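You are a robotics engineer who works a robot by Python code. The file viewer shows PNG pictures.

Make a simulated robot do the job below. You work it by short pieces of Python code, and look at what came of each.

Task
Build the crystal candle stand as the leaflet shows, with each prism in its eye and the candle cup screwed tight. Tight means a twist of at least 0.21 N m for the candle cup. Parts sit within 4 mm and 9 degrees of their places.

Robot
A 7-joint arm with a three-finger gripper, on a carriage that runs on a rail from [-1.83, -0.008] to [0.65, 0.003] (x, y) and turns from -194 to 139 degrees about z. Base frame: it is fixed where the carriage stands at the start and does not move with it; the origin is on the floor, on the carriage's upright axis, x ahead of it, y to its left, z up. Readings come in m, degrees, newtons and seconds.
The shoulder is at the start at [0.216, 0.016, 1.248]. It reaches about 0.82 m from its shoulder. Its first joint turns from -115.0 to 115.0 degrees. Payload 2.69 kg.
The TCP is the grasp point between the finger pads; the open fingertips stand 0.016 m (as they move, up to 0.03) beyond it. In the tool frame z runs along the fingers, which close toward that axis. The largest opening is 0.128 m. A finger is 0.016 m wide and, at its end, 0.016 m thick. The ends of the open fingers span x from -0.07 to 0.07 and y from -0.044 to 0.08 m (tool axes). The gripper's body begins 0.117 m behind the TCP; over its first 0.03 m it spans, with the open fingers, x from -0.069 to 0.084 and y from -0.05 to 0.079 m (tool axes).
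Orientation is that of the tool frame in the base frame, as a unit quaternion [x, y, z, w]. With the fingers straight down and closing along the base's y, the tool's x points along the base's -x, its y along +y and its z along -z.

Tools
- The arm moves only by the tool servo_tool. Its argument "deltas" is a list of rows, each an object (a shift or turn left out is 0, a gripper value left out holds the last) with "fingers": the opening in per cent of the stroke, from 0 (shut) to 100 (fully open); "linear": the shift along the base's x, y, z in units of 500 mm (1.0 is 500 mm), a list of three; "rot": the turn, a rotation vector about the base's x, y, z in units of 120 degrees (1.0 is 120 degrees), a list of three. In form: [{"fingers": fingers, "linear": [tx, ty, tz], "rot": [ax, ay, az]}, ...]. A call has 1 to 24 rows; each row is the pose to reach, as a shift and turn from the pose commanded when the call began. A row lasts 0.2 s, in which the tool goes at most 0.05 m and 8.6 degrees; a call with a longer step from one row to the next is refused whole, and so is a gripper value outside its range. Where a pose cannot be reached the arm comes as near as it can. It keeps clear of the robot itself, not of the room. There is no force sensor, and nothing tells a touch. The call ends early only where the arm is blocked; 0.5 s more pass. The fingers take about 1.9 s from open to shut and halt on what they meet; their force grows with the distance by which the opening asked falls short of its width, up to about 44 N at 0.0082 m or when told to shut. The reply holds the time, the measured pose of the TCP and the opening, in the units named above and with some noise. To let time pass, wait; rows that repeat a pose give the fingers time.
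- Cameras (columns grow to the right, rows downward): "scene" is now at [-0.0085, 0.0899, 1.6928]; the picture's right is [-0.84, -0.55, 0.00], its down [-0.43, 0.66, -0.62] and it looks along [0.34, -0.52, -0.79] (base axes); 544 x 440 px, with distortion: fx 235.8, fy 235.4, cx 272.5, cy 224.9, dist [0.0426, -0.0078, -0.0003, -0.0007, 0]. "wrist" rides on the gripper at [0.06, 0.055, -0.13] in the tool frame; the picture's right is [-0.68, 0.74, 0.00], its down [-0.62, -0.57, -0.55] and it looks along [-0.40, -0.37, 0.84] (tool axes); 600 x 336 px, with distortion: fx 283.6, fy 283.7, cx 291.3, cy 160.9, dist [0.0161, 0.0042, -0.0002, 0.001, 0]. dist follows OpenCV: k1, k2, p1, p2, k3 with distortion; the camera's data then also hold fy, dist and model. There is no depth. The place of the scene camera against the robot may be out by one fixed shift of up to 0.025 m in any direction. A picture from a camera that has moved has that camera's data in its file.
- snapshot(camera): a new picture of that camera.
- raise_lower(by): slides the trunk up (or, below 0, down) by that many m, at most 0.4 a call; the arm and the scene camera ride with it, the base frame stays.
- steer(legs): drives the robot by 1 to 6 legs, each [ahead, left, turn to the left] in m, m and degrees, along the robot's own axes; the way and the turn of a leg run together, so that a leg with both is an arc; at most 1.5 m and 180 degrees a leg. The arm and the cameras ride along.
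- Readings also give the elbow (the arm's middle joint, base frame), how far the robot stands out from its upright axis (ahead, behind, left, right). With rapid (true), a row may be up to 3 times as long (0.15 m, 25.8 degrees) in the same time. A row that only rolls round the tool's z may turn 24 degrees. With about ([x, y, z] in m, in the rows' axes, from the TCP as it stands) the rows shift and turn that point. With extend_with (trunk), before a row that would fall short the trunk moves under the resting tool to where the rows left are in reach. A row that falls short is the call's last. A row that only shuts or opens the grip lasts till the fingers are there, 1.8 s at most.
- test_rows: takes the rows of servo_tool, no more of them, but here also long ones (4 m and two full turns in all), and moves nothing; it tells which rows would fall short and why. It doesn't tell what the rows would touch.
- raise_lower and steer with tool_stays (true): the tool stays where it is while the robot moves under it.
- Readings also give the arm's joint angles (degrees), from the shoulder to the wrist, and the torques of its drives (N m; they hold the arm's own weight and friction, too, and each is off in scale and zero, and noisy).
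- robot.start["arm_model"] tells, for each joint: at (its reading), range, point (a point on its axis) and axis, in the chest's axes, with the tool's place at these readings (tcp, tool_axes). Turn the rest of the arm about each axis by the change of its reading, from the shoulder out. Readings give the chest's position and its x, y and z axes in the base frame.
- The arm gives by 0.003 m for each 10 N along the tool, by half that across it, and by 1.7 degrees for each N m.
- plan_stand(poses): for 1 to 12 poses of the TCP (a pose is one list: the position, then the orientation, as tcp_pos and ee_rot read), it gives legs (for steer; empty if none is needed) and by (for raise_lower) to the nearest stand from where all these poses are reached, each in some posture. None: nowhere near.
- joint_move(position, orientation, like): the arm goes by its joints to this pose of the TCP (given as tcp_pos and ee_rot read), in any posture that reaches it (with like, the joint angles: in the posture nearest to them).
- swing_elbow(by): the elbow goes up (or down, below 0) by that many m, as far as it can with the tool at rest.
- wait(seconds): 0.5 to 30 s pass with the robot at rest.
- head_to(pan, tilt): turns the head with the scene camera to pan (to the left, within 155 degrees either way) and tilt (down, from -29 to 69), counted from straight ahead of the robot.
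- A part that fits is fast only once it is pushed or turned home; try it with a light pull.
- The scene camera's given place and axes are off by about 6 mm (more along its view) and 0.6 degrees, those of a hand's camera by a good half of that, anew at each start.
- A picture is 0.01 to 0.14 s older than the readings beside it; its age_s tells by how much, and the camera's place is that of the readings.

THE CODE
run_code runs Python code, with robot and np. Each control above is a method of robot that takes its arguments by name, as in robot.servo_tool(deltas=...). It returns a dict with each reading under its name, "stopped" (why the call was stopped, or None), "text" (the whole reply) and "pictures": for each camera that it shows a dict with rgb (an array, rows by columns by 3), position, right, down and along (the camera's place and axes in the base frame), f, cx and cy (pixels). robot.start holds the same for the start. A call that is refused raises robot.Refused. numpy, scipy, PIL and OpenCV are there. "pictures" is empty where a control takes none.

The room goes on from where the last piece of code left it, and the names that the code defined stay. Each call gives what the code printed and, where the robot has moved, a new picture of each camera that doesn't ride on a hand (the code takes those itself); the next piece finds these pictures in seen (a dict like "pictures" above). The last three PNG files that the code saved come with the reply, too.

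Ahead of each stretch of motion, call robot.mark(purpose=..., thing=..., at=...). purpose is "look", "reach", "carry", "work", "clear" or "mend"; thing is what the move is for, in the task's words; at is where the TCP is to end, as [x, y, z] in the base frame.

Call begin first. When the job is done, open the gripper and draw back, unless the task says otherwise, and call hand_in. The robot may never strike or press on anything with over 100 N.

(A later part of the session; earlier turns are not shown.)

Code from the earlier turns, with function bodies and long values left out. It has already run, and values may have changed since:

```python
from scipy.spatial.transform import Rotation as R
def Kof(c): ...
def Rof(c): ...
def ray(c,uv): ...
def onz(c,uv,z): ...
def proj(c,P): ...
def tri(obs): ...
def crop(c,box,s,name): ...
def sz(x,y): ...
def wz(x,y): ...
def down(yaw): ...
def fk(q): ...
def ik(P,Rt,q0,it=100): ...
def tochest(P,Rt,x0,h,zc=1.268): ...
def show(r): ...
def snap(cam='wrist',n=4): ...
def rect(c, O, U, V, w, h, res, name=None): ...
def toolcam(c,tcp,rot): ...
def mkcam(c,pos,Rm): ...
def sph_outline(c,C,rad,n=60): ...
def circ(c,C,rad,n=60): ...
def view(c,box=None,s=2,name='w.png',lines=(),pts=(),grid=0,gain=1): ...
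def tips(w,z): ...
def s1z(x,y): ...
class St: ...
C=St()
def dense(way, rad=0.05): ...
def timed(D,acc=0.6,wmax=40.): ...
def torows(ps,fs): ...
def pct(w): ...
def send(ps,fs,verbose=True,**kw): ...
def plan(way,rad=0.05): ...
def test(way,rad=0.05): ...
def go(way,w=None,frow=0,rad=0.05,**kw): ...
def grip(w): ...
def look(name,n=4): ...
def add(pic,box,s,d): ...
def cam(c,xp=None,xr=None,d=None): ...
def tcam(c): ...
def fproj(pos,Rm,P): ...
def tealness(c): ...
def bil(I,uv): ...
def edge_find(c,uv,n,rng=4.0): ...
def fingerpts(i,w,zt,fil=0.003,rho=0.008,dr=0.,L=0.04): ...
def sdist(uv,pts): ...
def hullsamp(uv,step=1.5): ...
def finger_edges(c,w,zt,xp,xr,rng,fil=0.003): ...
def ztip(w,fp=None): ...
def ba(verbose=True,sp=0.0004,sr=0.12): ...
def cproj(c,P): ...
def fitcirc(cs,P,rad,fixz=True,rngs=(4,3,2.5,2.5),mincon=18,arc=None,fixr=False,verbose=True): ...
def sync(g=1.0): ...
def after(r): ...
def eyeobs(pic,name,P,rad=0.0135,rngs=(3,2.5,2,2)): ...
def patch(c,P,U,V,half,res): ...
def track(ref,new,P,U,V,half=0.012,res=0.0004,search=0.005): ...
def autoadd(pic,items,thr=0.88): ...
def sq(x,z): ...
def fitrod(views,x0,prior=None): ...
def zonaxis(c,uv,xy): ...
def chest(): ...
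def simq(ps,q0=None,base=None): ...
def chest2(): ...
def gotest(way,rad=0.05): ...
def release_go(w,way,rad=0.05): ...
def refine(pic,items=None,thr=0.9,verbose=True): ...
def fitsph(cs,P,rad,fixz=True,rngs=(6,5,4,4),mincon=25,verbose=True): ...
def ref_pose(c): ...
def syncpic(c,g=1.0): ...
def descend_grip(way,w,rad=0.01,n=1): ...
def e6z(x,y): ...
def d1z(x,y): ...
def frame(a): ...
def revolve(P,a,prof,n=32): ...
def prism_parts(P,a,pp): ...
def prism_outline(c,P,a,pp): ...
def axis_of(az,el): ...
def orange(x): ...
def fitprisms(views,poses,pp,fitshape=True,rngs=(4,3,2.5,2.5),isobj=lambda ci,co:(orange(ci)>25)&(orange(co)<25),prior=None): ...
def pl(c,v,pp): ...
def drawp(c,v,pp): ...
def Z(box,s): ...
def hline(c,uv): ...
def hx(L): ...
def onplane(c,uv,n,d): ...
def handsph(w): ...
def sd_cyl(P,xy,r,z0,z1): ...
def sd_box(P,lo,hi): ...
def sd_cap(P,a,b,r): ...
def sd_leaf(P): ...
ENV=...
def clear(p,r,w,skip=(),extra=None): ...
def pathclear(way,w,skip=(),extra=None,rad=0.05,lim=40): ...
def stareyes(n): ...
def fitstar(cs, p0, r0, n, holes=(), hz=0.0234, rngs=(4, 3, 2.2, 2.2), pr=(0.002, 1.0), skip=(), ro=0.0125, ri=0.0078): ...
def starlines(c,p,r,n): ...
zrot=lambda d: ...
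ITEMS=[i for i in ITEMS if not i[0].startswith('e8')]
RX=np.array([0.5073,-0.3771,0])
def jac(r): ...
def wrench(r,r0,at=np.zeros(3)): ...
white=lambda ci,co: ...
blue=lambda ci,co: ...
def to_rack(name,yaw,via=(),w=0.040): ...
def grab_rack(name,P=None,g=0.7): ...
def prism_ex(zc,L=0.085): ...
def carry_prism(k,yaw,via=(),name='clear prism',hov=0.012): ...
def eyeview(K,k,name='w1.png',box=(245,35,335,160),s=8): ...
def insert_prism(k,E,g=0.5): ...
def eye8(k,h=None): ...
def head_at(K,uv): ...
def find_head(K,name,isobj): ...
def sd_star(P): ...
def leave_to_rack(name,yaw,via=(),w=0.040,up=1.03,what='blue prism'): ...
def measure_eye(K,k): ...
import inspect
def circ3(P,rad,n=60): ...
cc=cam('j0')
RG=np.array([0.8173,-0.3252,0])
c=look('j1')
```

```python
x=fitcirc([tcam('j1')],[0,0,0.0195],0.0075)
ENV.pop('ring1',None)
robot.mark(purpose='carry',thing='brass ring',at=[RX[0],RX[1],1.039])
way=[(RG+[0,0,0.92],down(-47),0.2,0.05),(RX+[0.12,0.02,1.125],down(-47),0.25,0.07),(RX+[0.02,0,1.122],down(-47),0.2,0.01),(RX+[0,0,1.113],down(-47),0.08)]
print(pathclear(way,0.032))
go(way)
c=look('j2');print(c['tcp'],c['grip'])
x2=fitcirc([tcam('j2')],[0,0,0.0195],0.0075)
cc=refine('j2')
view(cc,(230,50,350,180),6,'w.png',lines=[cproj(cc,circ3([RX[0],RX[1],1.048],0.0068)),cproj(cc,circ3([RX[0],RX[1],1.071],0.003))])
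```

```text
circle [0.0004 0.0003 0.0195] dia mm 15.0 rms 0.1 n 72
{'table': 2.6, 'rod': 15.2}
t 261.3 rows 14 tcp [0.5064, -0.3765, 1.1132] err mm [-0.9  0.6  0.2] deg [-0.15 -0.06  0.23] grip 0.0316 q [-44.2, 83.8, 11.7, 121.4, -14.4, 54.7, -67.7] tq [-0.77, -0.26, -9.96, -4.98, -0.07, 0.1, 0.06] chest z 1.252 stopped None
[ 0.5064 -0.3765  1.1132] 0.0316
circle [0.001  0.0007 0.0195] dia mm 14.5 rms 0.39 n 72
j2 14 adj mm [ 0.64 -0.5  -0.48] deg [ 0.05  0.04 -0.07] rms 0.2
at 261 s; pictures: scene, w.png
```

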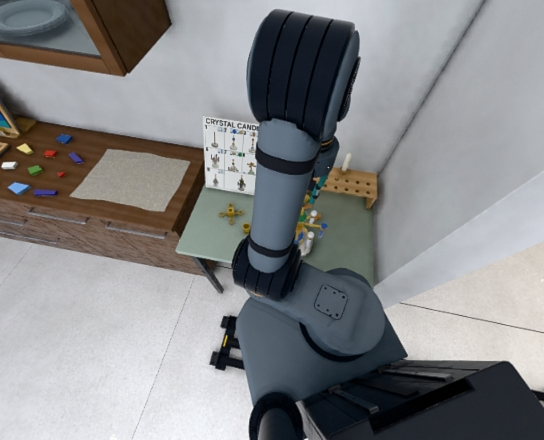

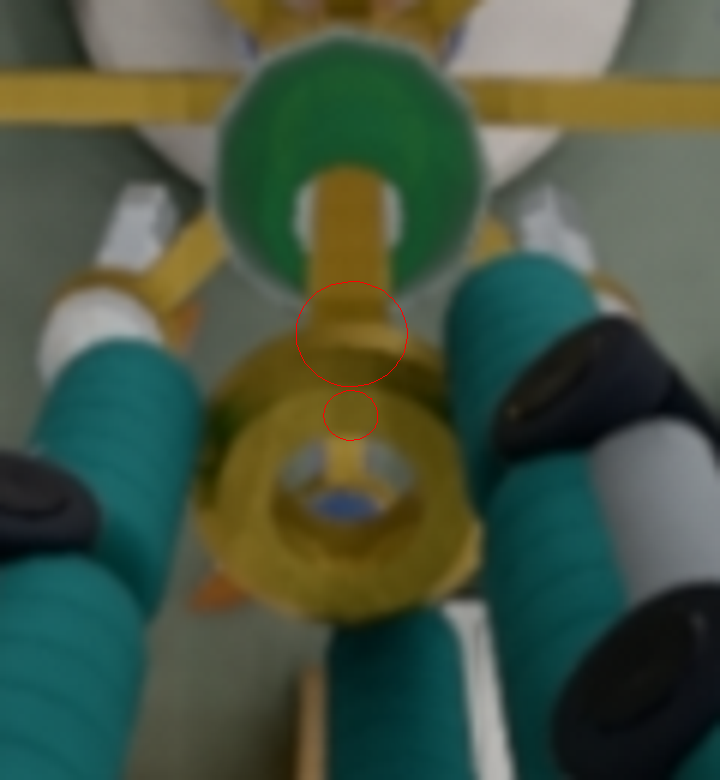

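```python
syncpic(c,0.5)
ho=down(-47).apply([0.0004,0.0003,0]);print(ho)
T=RX-ho*[1,1,0]+[0.0001,-0.0001,0]
r0=C.last
r=go([(T+[0,0,1.095],down(-47),0.045),(T+[0,0,1.072],down(-47),0.025)],rad=0.004)
c=look('j3');print(c['tcp'],c['grip']);print(wrench(r,r0))
cc=refine('j3');print(ref_pose(c)[0])
view(cc,(230,50,350,180),6,'w.png',lines=[cproj(tcam(c),circ3([0.0004,0.0003,0.0195],0.0075))])
```

```text
pose vs rod mm [-0.26  0.1 ] z 1.1127
[-0.0001  0.0005  0.    ]
t 262.9 rows 7 tcp [0.5077, -0.3784, 1.0716] err mm [ 0.2 -0.7 -0.4] deg [-0.11  0.05  0.23] grip 0.0316 q [-47.9, 87.4, 18.6, 122.7, -11.7, 44.9, -64.6] tq [-0.55, 0.35, -11.14, -4.12, 0.06, -0.01, 0.02] chest z 1.2506 stopped None
[ 0.5077 -0.3784  1.0716] 0.0316
[-0.217   0.196   0.1547  0.0135  0.0218 -0.017 ]
j3 13 adj mm [ 0.1  -0.55 -0.22] deg [-0.   0.1 -0.1] rms 0.18
[ 0.5078 -0.379   1.0714]
at 263 s; pictures: scene, w.png
```

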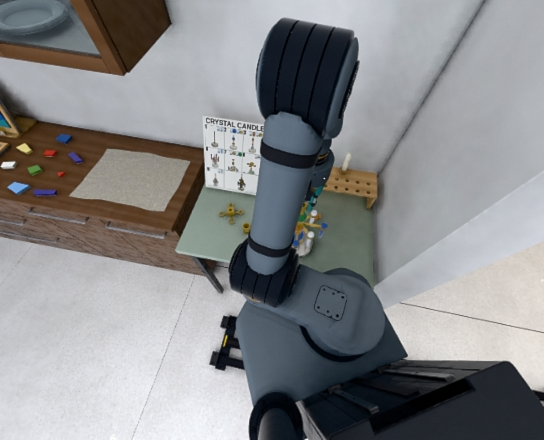

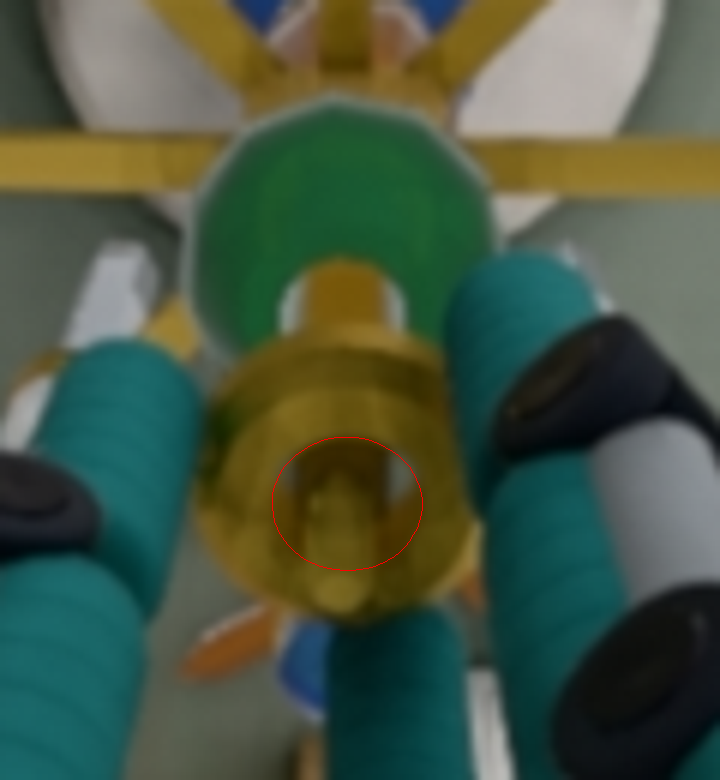

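```python
r0=C.last
r=go([(T+[-0.0006,0.0008,1.0395],down(-47),0.05)],rad=0.004)
c=look('j4');print(c['tcp'],c['grip']);print(wrench(r,r0))
cc=refine('j4');print(ref_pose(c)[0])
view(cc,(230,50,350,220),5,'w.png',lines=[cproj(tcam(c),circ3([0.0004,0.0003,0.0195],0.0075))])
# small star pose from the pictures on the way
for n in ('j0','j1','i5','i6'): refine(n)
p4,r4=fitstar([cam('j0'),cam('j1'),cam('i5'),cam('i6')],np.array([0.8003,-0.458,0.785]),R.from_euler('z',17,degrees=True),4)
print(r4.as_euler('zyx',degrees=True))
view(cam('j0'),(215,165,335,260),8,'w0.png',lines=starlines(cam('j0'),p4,r4,4))
```

```text
t 264.1 rows 4 tcp [0.5066, -0.377, 1.0395] err mm [-0.3 -0.1  0. ] deg [-0.11  0.05  0.23] grip 0.0316 q [-48.9, 88.5, 23.7, 124.5, -9.5, 36.8, -62.5] tq [-0.73, 0.24, -10.61, -3.31, 0.08, -0.01, 0.02] chest z 1.2506 stopped None
[ 0.5066 -0.377   1.0395] 0.0316
[-0.218  -0.0838  2.8933  0.0038 -0.0031 -0.0041]
j4 12 adj mm [ 0.37 -1.22 -0.14] deg [-0.03  0.08 -0.09] rms 0.22
[ 0.507  -0.3782  1.0394]
j0 no features
j1 no features
i5 10 adj mm [ 0.44 -0.35  0.04] deg [-0.02  0.01  0.04] rms 0.22
i6 15 adj mm [ 0.05 -0.44  0.23] deg [-0.2   0.07 -0.06] rms 0.15
star [ 0.8013 -0.4589  0.7836] shift [ 1.03 -0.9  -1.37] rot [-0.55  0.26  2.16] dia [25.3 15.4] rms 0.29 827
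[19.1621  0.0785 -0.6076]
at 264 s; pictures: scene, w.png, w0.png
```

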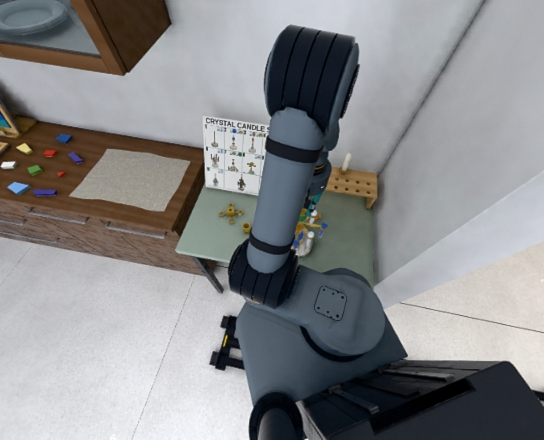

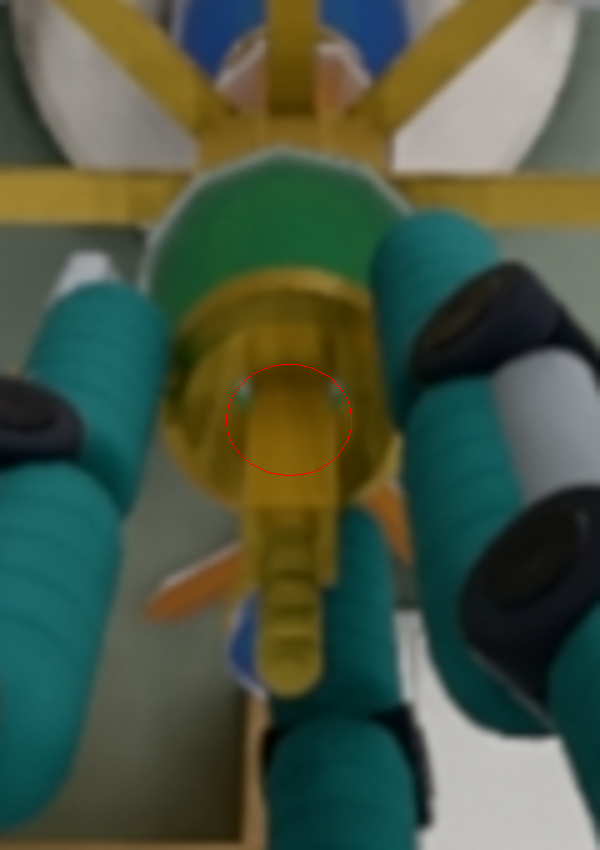

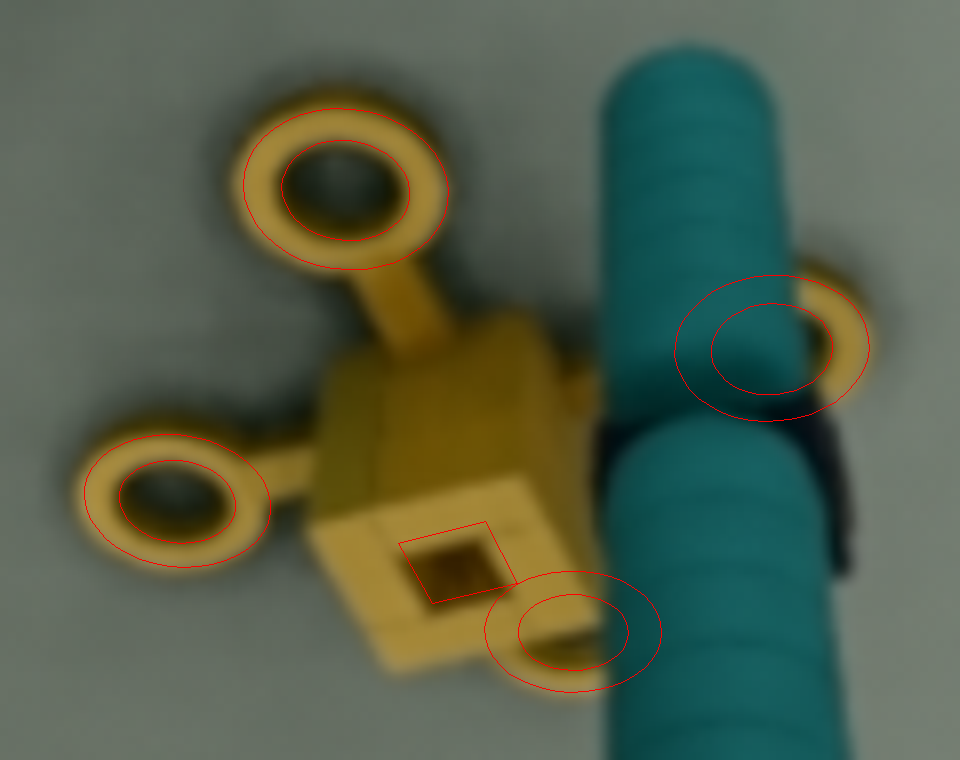

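```python
ENV['ring2']=sd_cyl([RX[0],RX[1]],0.016,1.006,1.019) if False else (lambda P: np.maximum(np.hypot(P[:,0]-RX[0],P[:,1]-RX[1])-0.016,np.abs(P[:,2]-1.0125)-0.0065))
S4=np.array([0.8008,-0.4585,0]);H4=18.5
y4=H4-90
e1=np.array([np.cos(np.radians(H4)),np.sin(np.radians(H4)),0])
G4=S4-0.003*e1
robot.mark(purpose='clear',thing='brass ring',at=[RX[0],RX[1],1.115])
release_go(0.062,[(RX+[0,0,1.115],down(-47),0.2)])
c=look('j5')
robot.mark(purpose='reach',thing='small star',at=[G4[0],G4[1],0.8195])
way=[(RX+[0.06,-0.01,1.125],down(-50),0.25,0.04),(G4+[-0.03,0.01,1.02],down(y4+3),0.25,0.08),(G4+[0,0,0.875],down(y4),0.2)]
print(pathclear(way,0.062))
go(way)
c2=look('k0')
view(c,None,2,'w0.png');view(c2,None,2,'w.png')
```

```text
t 266.2 rows 5 tcp [0.5053, -0.3758, 1.1149] err mm [-2.   1.3 -0.1] deg [-0.11  0.05  0.23] grip 0.0622 q [-44.9, 84.6, 11.7, 120.4, -14.9, 55.8, -68.0] tq [0.64, -0.35, -9.35, -4.77, -0.03, 0.18, 0.03] chest z 1.2506 stopped None
{'rod': 17.6, 'star4': 37.0}
t 269.1 rows 12 tcp [0.7971, -0.459, 0.8756] err mm [-0.9  0.5  0.6] deg [-0.16 -0.03  0.21] grip 0.0622 q [-51.2, 49.2, 69.6, 72.9, -11.3, 43.5, 1.6] tq [-0.46, 0.18, -17.76, -3.79, 0.05, 0.0, -0.04] chest z 1.2507 stopped None
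at 269 s; pictures: scene, w0.png, w.png
```

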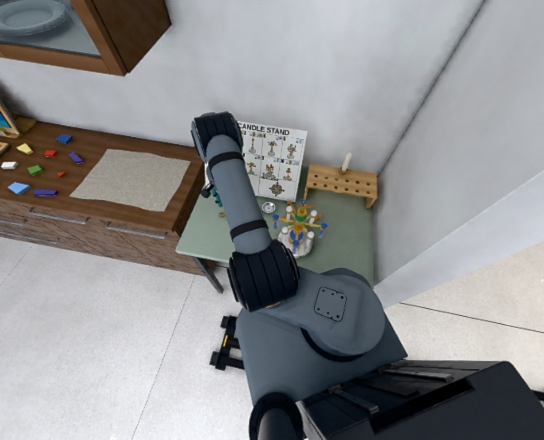

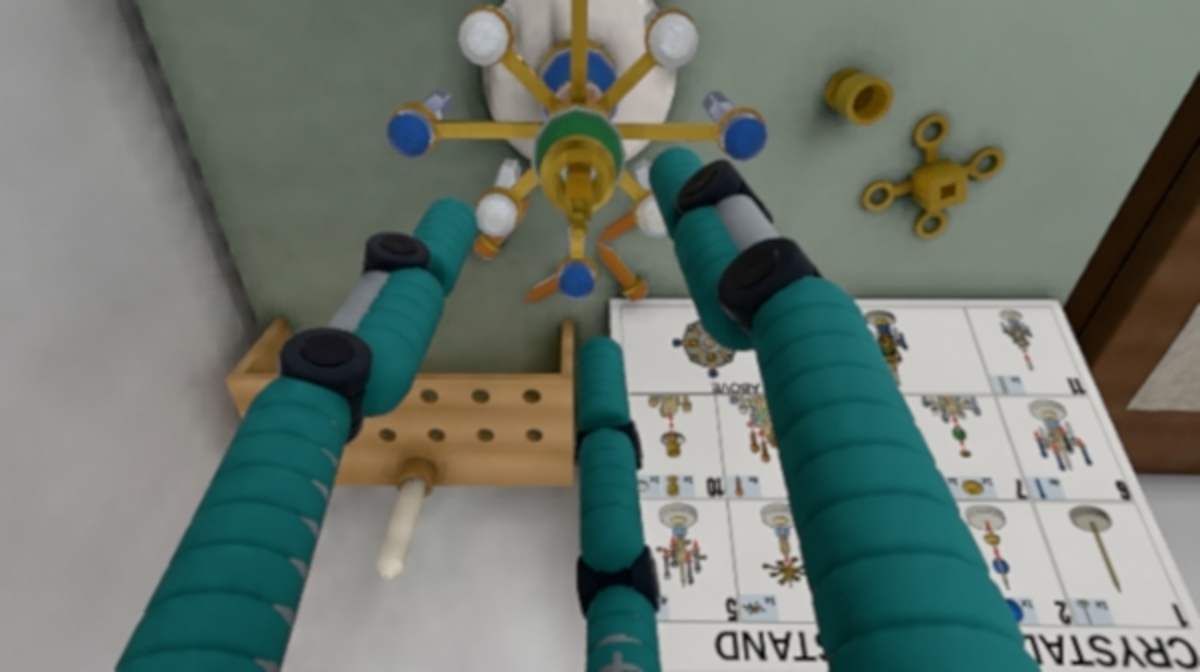

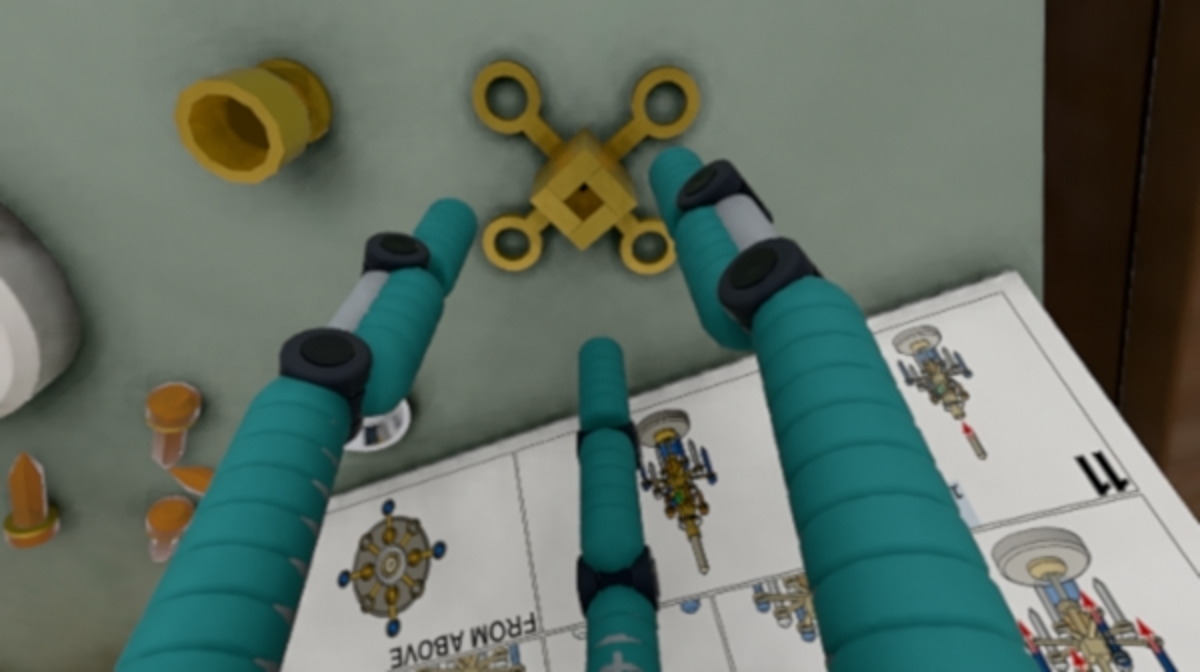

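```python
cc=cam('k0')
p4,r4=fitstar([cc],np.array([0.8008,-0.4585,0.7845]),R.from_euler('z',18.5,degrees=True),4,pr=(0.0003,0.2))
print(r4.as_euler('zyx',degrees=True))
def hub(p,r,h,a): return p+r.apply(np.array([[1,1,0],[-1,1,0],[-1,-1,0],[1,-1,0],[1,1,0]])*a+[0,0,h])
view(cc,(225,20,360,145),7,'w.png',lines=starlines(cc,p4,r4,4)[:-1]+[cproj(cc,hub(p4,r4,0.0255,a)) for a in (0.00565,0.014)])
view(cc,(160,225,600,336),3,'w0.png')
```

```text
star [ 0.801  -0.4573  0.7853] shift [0.17 1.16 0.77] rot [-0.03  0.05  0.76] dia [25.  15.8] rms 0.13 259
[19.2597  0.0367 -0.0483]
at 269 s; pictures: w.png, w0.png
```

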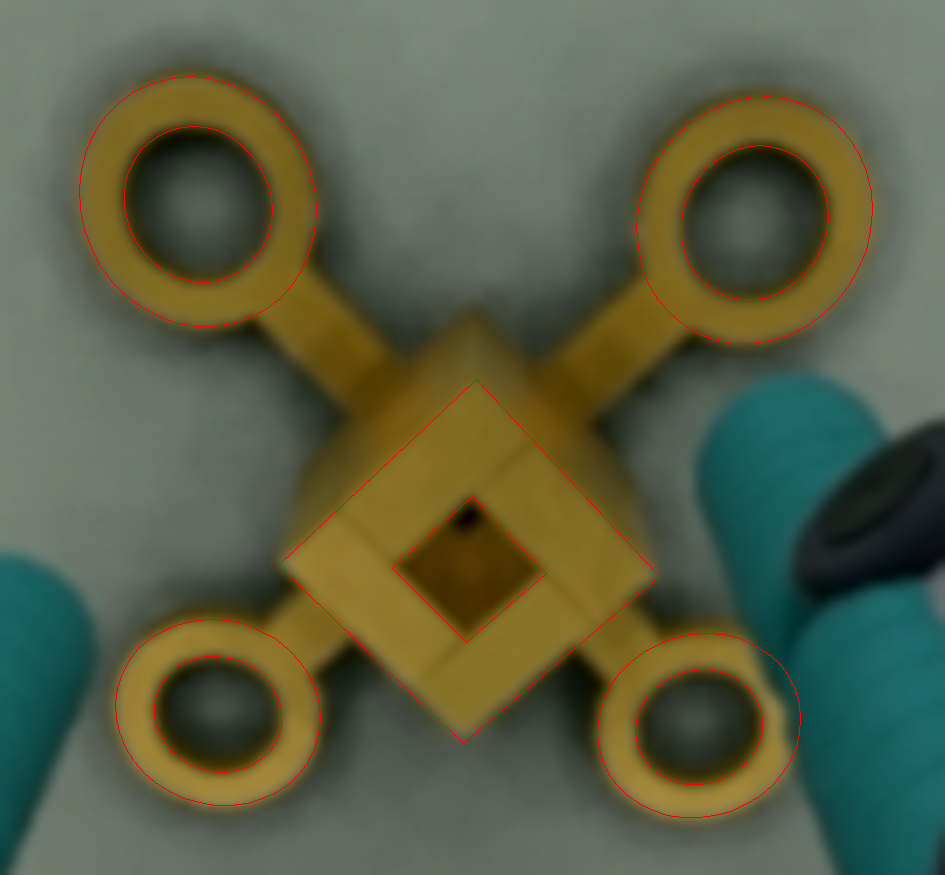

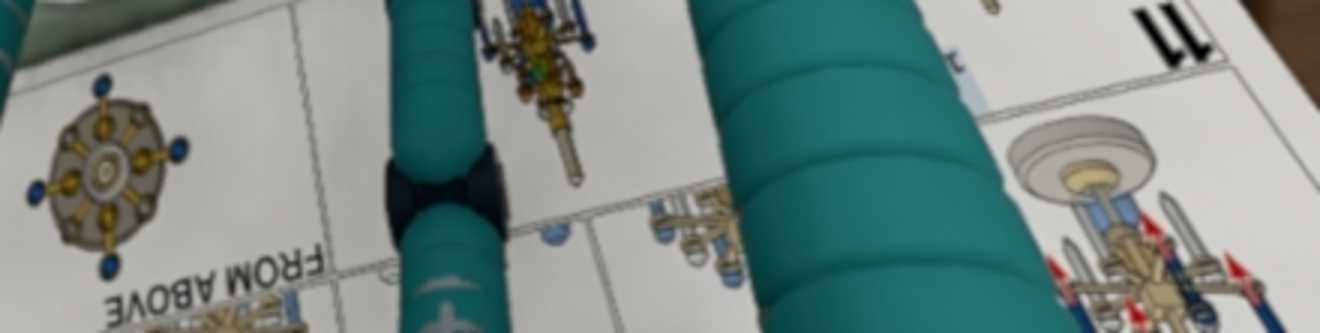

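```python
S4=np.array([0.8010,-0.4574,0]);H4=19.26;y4=H4-90
e1=np.array([np.cos(np.radians(H4)),np.sin(np.radians(H4)),0]);G4=S4-0.003*e1
sync(0.4)
ITEMS=[i for i in ITEMS if not i[0].startswith('e4')]
descend_grip([(G4+[0,0,0.845],down(y4),0.1),(G4+[0,0,0.8200],down(y4),0.045)],0.028)
c=look('k1');print(c['tcp'],c['grip'])
tc=tcam(c)
r0t=c['rot'].inv()*R.from_euler('z',H4,degrees=True);p0t=c['rot'].inv().apply(np.r_[S4[:2],0.785]-c['tcp'])
print(p0t)
pt,rt=fitstar([tc],p0t,r0t,4,pr=(0.0004,0.3))
view(tc,(210,40,380,190),6,'w.png',lines=starlines(tc,pt,rt,4)[:-1]+[cproj(tc,hub(pt,rt,0.0255,a)) for a in (0.00565,0.014)])
```

```text
t 271.9 rows 7 tcp [0.7992, -0.4587, 0.8192] err mm [ 1.  -0.3 -0.8] deg [-0.07 -0.09  0.12] grip 0.0339 q [-50.7, 48.4, 78.7, 66.8, -10.1, 39.8, 2.3] tq [-0.1, 0.0, -17.63, -4.04, -0.02, 0.04, 0.02] chest z 1.2509 stopped None
[ 0.7992 -0.4587  0.8192] 0.0339
[0.0007 0.0021 0.0342]
star [0.0006 0.0032 0.0343] shift [-0.12  1.13  0.12] rot [ 0.06 -0.01 -1.99] dia [24.9 15.8] rms 0.14 155
at 272 s; pictures: scene, w.png
```

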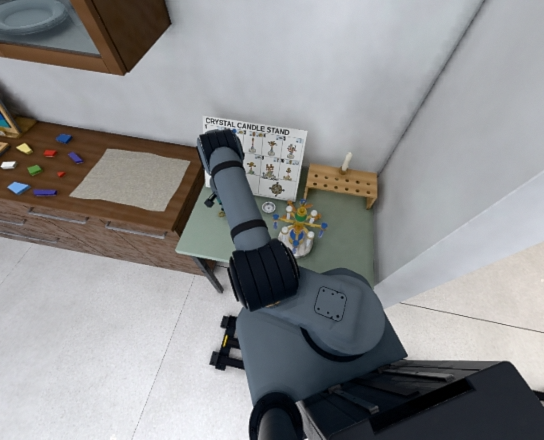

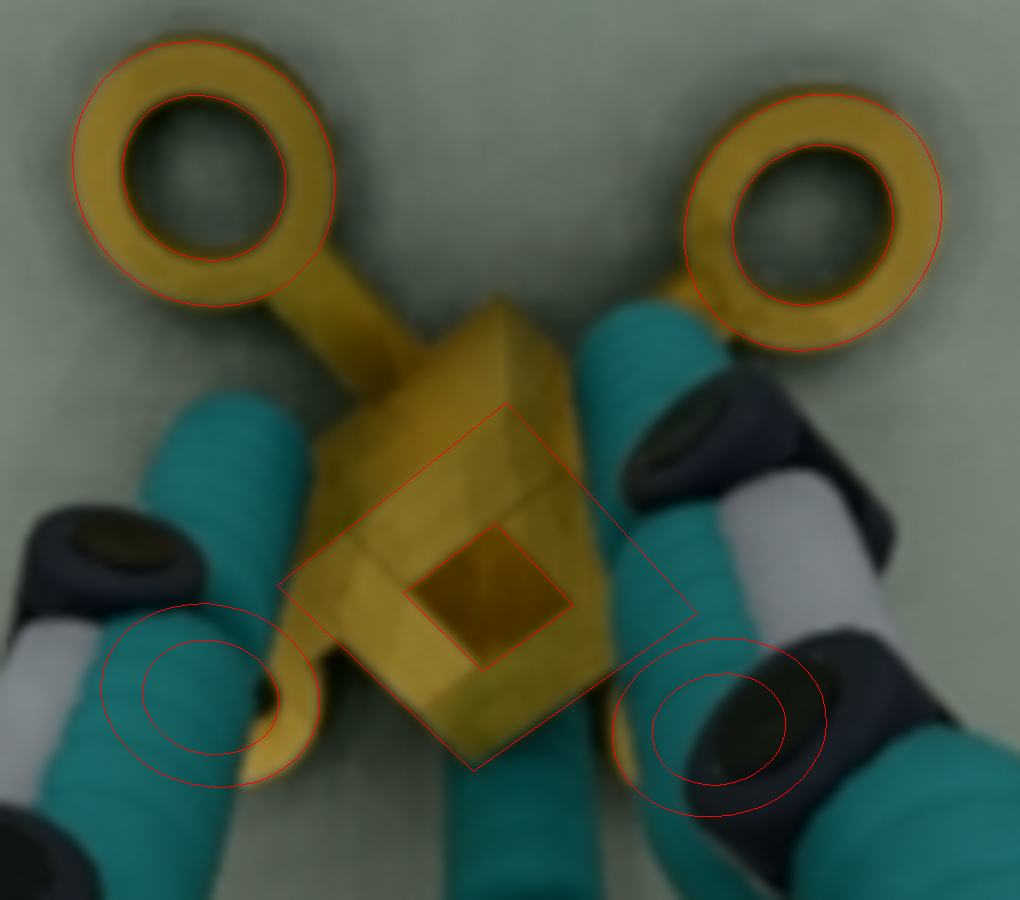

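```python
ENV.pop('star4',None)
hd=np.degrees(np.arctan2(*(down(0)*rt).apply([1,0,0])[[1,0]]));print(hd)
yp=0-hd; rp=down(yp); T=RX-rp.apply(pt)*[1,1,0];print(yp,T)
EX4=np.array([[*(pt+rt.apply(e+[0,0,-0.002])),0.013] for e in stareyes(4)])
robot.mark(purpose='carry',thing='small star',at=[T[0],T[1],1.059])
way=[(G4+[0,0.003,0.93],down(y4),0.18,0.05),(T+[0.13,-0.01,1.135],down(yp+2),0.25,0.07),(T+[0.02,0,1.13],rp,0.2,0.01),(T+[0,0,1.119],rp,0.08)]
print(pathclear(way,0.034,extra=EX4,skip=('table',)))
go(way)
c=look('k2');print(c['tcp'],c['grip'])
tc=tcam(c);pt2,rt2=fitstar([tc],pt,rt,4,pr=(0.0003,0.3))
cc=refine('k2');print(ref_pose(c)[0])
view(cc,(210,20,380,190),6,'w.png',lines=starlines(tc,pt,rt,4)[:-1]+[cproj(tc,hub(pt,rt,0.0255,a)) for a in (0.00565,0.014)]+[cproj(cc,hub(RX+[0,0,1.048],R.identity(),0,0.0048))])
```

```text
87.88848847323574
-87.88848847323574 [ 0.5041 -0.3778  0.    ]
{'rod': 9.4}
t 275.2 rows 14 tcp [0.5039, -0.3797, 1.1188] err mm [-0.2 -1.9 -0.2] deg [0.   0.   0.16] grip 0.0337 q [-47.7, 87.8, 12.9, 117.1, -15.8, 58.6, -28.3] tq [-0.57, -0.18, -10.1, -5.31, -0.03, 0.06, 0.02] chest z 1.2497 stopped None
[ 0.5039 -0.3797  1.1188] 0.0337
star [0.0008 0.0033 0.0351] shift [0.27 0.03 0.81] rot [-0.59  0.28 -0.28] dia [25.2 15.3] rms 0.35 134
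k2 8 adj mm [ 0.06  0.22 -0.22] deg [0.16 0.07 0.11] rms 0.09
[ 0.504  -0.3795  1.1186]
at 275 s; pictures: scene, w.png
```

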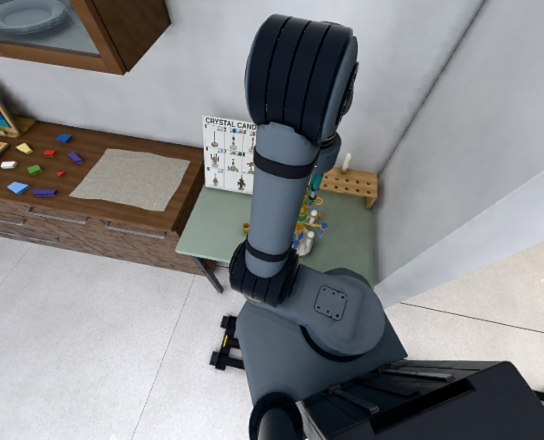

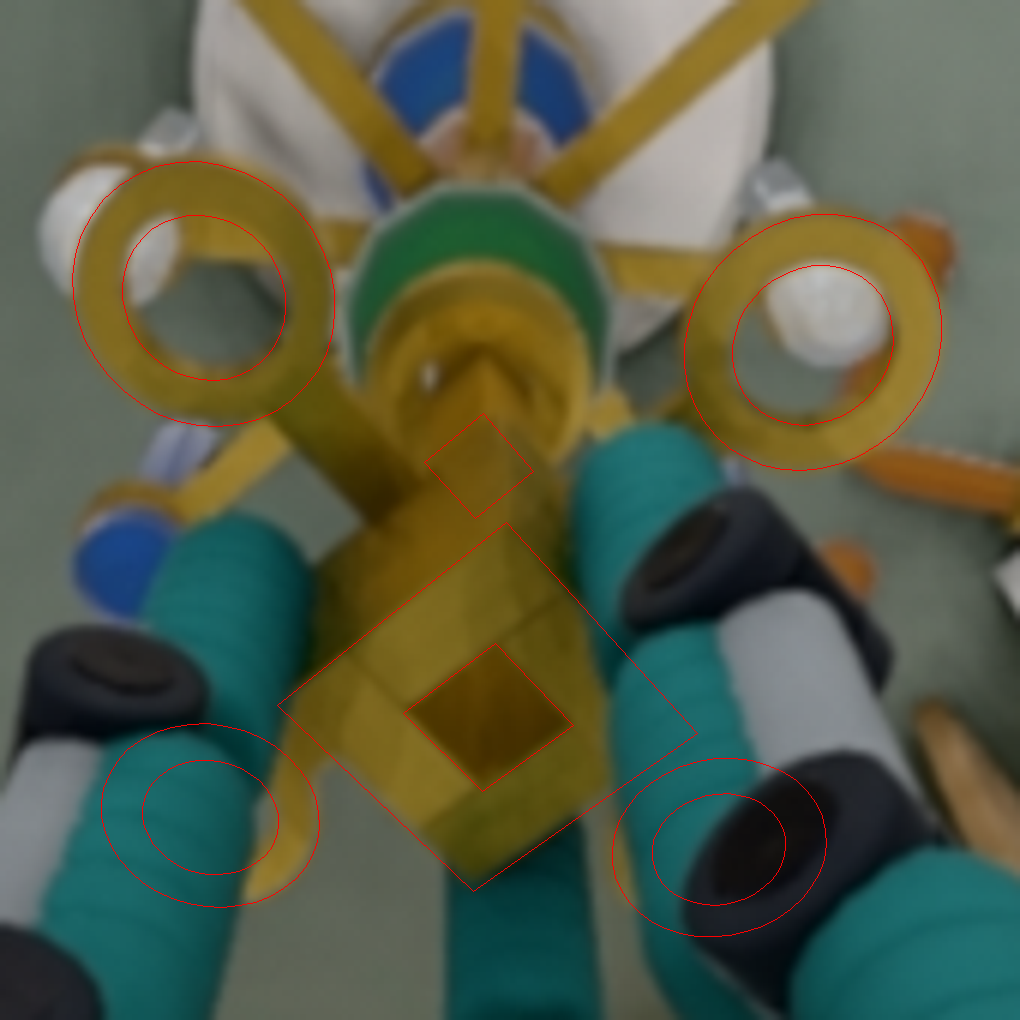

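```python
syncpic(c,0.6)
ptm=(pt+pt2)/2;T=RX-rp.apply(ptm)*[1,1,0]+[-0.0002,-0.0002,0]
r0=C.last
r=go([(T+[0,0,1.112],rp,0.03),(T+[0,0,1.092],rp,0.03)],rad=0.003)
c=look('k3');print(c['tcp'],c['grip'],wrench(r,r0))
cc=refine('k3');print(ref_pose(c)[0],T)
tc=tcam(c)
view(cc,(210,20,380,190),6,'w.png',lines=starlines(tc,pt,rt,4)[:-1]+[cproj(tc,hub(pt,rt,0.0255,a)) for a in (0.00565,0.014)]+[cproj(cc,hub(RX+[0,0,1.019],R.identity(),0,0.0048))])
```

```text
pose vs rod mm [-3.34 -2.38] z 1.1186
t 276.6 rows 5 tcp [0.5046, -0.3782, 1.0918] err mm [ 0.7 -0.1 -0.2] deg [ 0.08  0.08 -0.17] grip 0.0337 q [-48.7, 88.8, 16.3, 119.6, -13.7, 51.5, -25.8] tq [-0.44, 0.55, -10.73, -4.38, 0.09, 0.05, 0.03] chest z 1.2497 stopped None
[ 0.5046 -0.3782  1.0918] 0.0337 [-0.0742 -0.1149  1.0654  0.0117  0.0211  0.03  ]
k3 7 adj mm [-0.29 -0.2   0.  ] deg [-0.03  0.06 -0.11] rms 0.13
[ 0.5043 -0.3784  1.0918] [ 0.5039 -0.3781  0.    ]
at 277 s; pictures: scene, w.png
```

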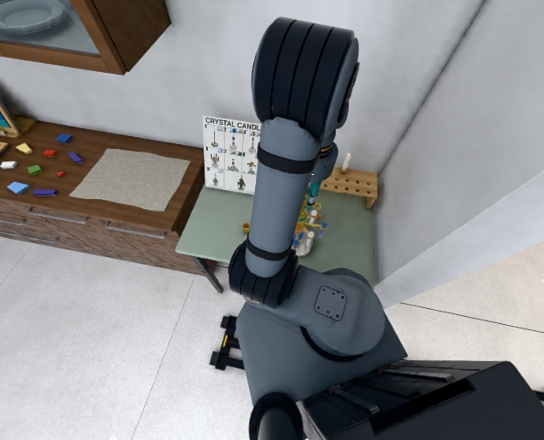

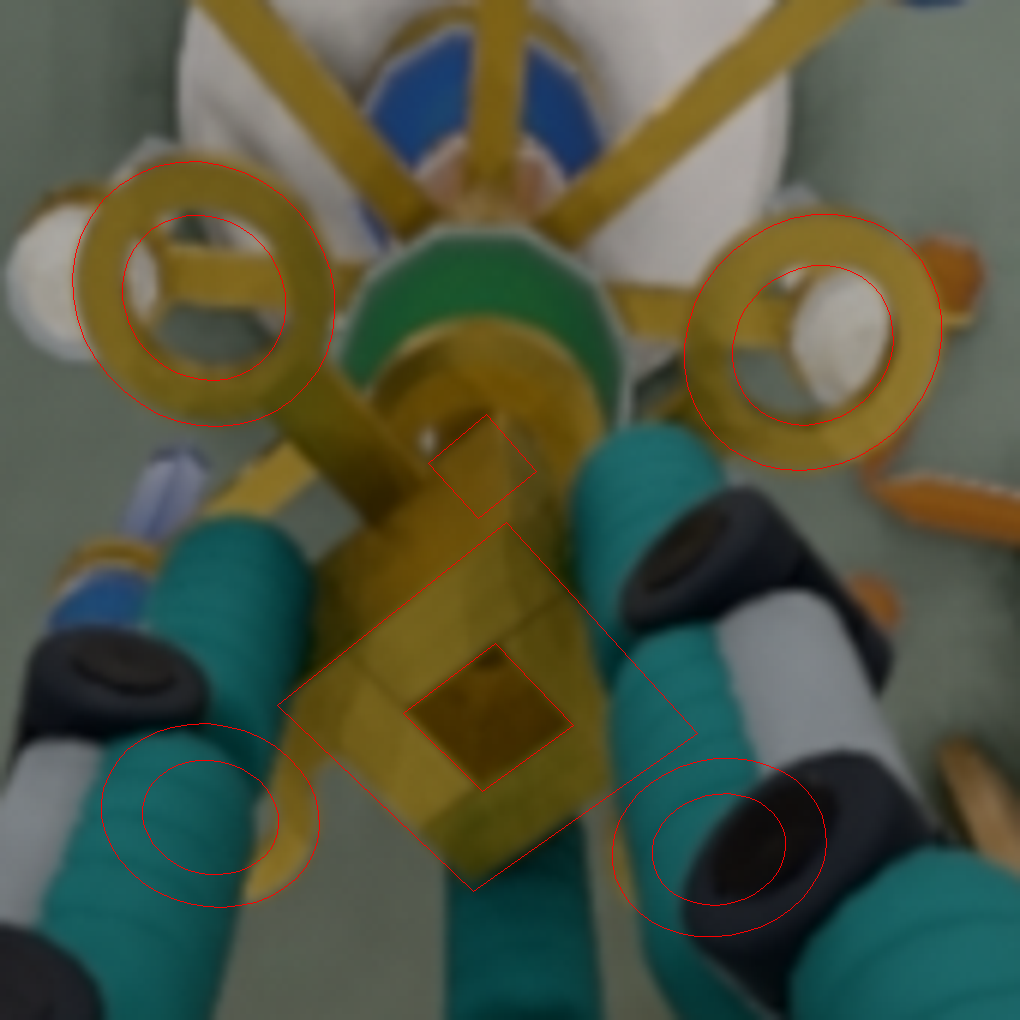

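```python
r0=C.last
r=go([(T+[-0.0002,0.0002,1.082],rp,0.02)],rad=0.003)
c=look('k4');print(c['tcp'],c['grip'],wrench(r,r0))
cc=refine('k4');print(ref_pose(c)[0],T)
tc=tcam(c)
view(cc,(210,20,380,190),6,'w.png',lines=starlines(tc,pt,rt,4)[:-1]+[cproj(tc,hub(pt,rt,0.0255,a)) for a in (0.00565,0.014)])
```

```text
t 277.4 rows 3 tcp [0.504, -0.3784, 1.0827] err mm [ 0.3 -0.5  0.7] deg [ 0.08  0.08 -0.17] grip 0.0337 q [-49.1, 89.2, 17.6, 120.4, -13.0, 49.0, -25.0] tq [-0.34, 0.28, -11.27, -4.55, 0.04, 0.1, -0.02] chest z 1.2497 stopped None
[ 0.504  -0.3784  1.0827] 0.0337 [-0.0827 -0.2949 -1.8281 -0.0015 -0.0037 -0.0538]
k4 6 adj mm [-0.14  0.07 -0.19] deg [ 0.07  0.06 -0.03] rms 0.1
[ 0.5039 -0.3783  1.0825] [ 0.5039 -0.3781  0.    ]
at 277 s; pictures: scene, w.png
```

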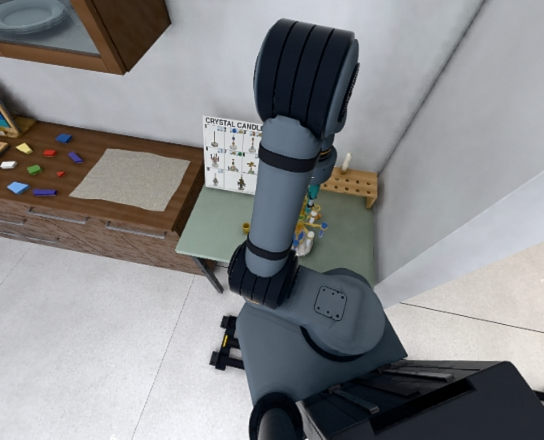

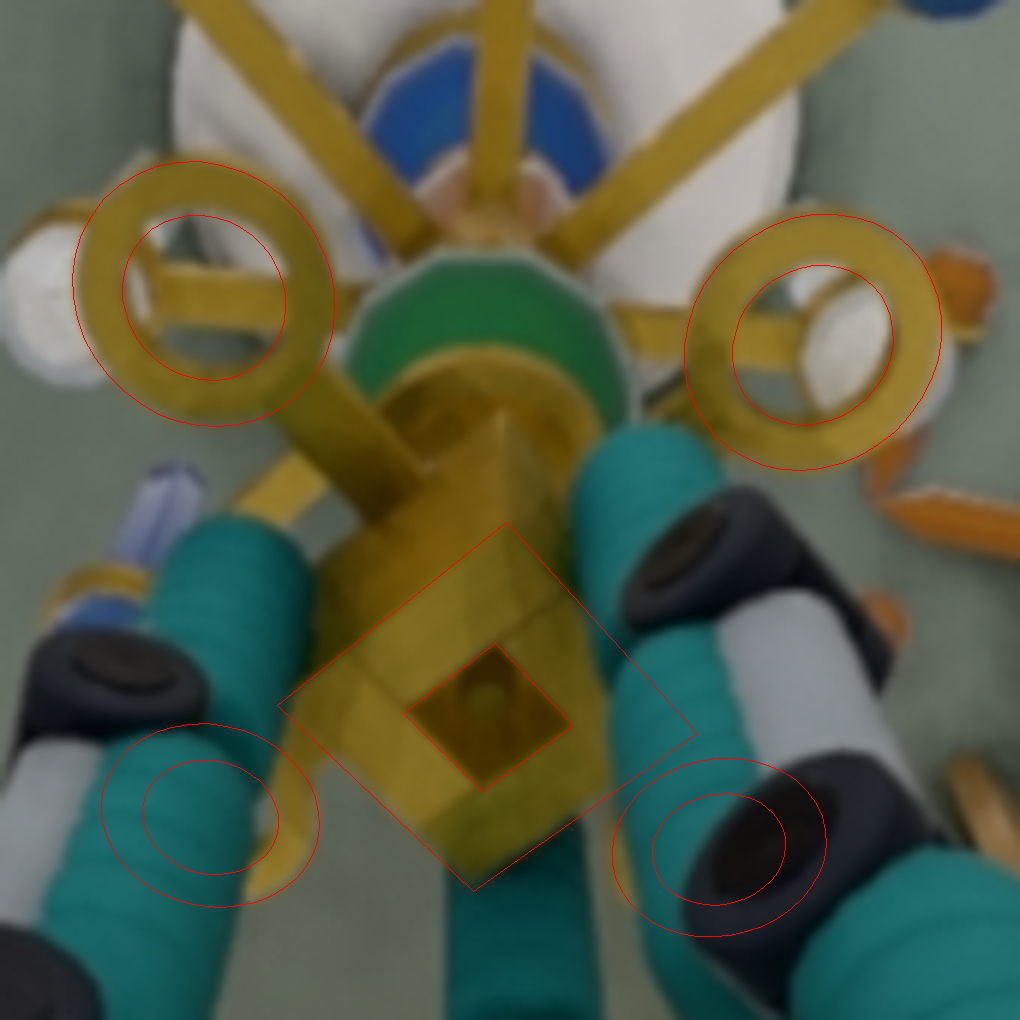

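```python
r0=C.last
r=go([(T+[-0.0002,0.0002,1.064],rp,0.045),(T+[-0.0002,0.0002,1.0575],rp,0.02)],rad=0.003)
c=look('k5');print(c['tcp'],c['grip'],wrench(r,r0))
cc=refine('k5');print(ref_pose(c)[0],T)
tc=tcam(c)
view(cc,(210,20,380,190),6,'w.png',lines=starlines(tc,pt,rt,4)[:-1]+[cproj(tc,hub(pt,rt,0.0255,a)) for a in (0.00565,0.014)])
```

```text
t 278.5 rows 4 tcp [0.5047, -0.3786, 1.0587] err mm [ 1.  -0.7  1.2] deg [ 0.08  0.08 -0.17] grip 0.0337 q [-49.8, 90.0, 21.4, 122.1, -11.2, 42.6, -23.4] tq [-0.5, 0.56, -11.38, -4.03, -0.01, -0.01, 0.01] chest z 1.2498 stopped None
[ 0.5047 -0.3786  1.0587] 0.0337 [ 0.4908  0.1284  1.3975  0.0065 -0.0018  0.0279]
k5 6 adj mm [-0.52 -0.04 -0.41] deg [ 0.11  0.11 -0.13] rms 0.14
[ 0.5042 -0.3786  1.0583] [ 0.5039 -0.3781  0.    ]
at 279 s; pictures: scene, w.png
```

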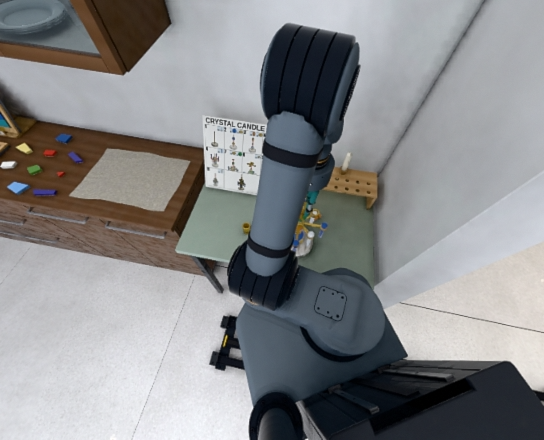

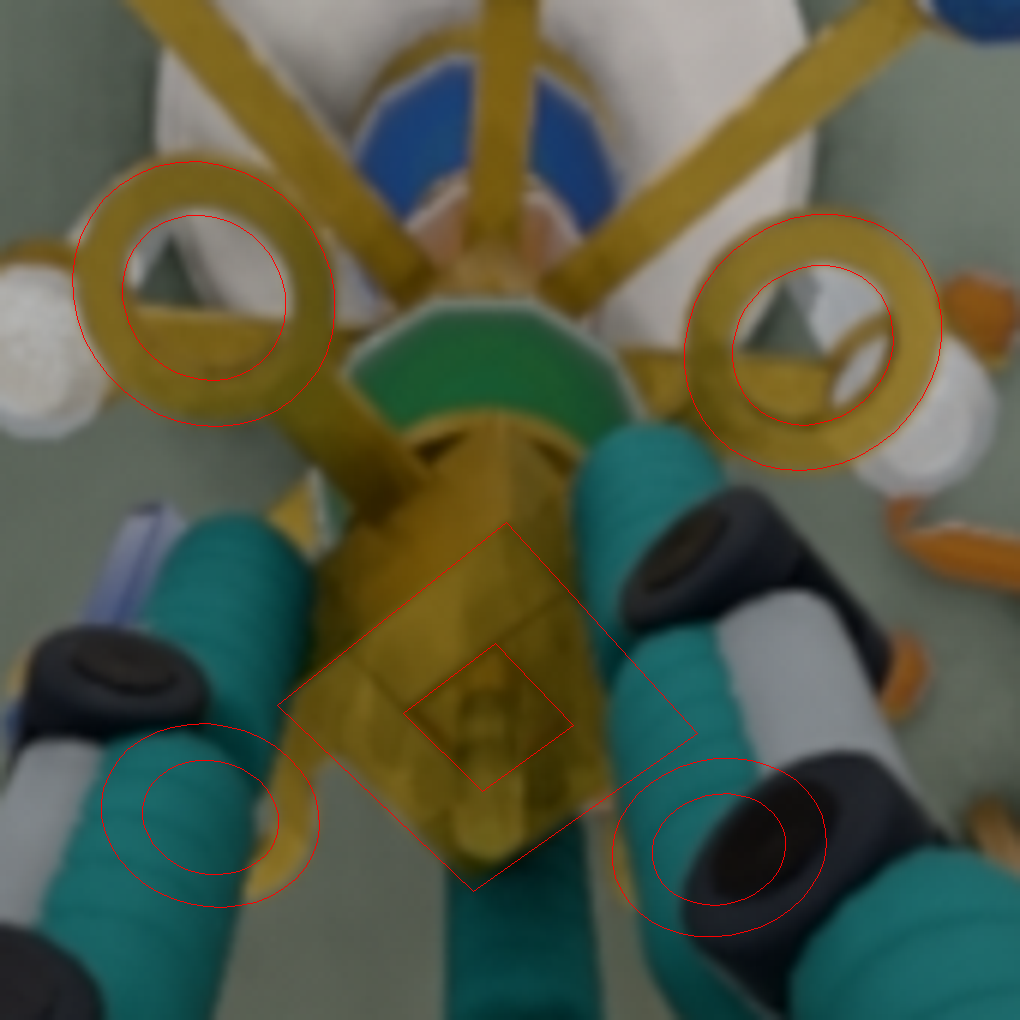

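```python
r0=C.last
p_=T+[-0.0004,0.0003,1.0555]
ps=[(p_,rp),(p_,rp),(p_,rp),(p_,rp),(p_,rp)];fs=[C.f,C.f,pct(0.0315),pct(0.035),pct(0.052)]
robot.mark(purpose='clear',thing='small star',at=[T[0],T[1],1.125])
up=plan([(T+[0,0,1.125],rp,0.12)])
send(ps+up,fs+[pct(0.052)]*len(up))
c=look('k6');cc=refine('k6')
ps4,rs4=fitstar([cc],np.array([RX[0],RX[1],1.0235]),R.identity(),4,pr=(0.001,0.5))
view(cc,None,2,'w0.png')
view(cc,(210,20,380,190),6,'w.png',lines=starlines(cc,ps4,rs4,4)[:-1]+[cproj(cc,hub(ps4,rs4,0.0255,a)) for a in (0.00565,0.014)])
```

```text
t 280.7 rows 9 tcp [0.5035, -0.3772, 1.1265] err mm [-0.4  0.9  1.5] deg [-0.16 -0.17 -0.17] grip 0.0518 q [-46.3, 86.6, 11.0, 117.9, -15.9, 59.6, -28.7] tq [0.56, -0.21, -9.22, -4.99, -0.1, 0.15, -0.03] chest z 1.2497 stopped None
k6 12 adj mm [ 0.06 -0.37 -0.35] deg [0.   0.14 0.03] rms 0.15
star [ 0.5066 -0.3776  1.0227] shift [-0.73 -0.45 -0.8 ] rot [-0.98  1.26 -1.38] dia [25.3 15.6] rms 0.3 194
at 281 s; pictures: scene, w0.png, w.png
```

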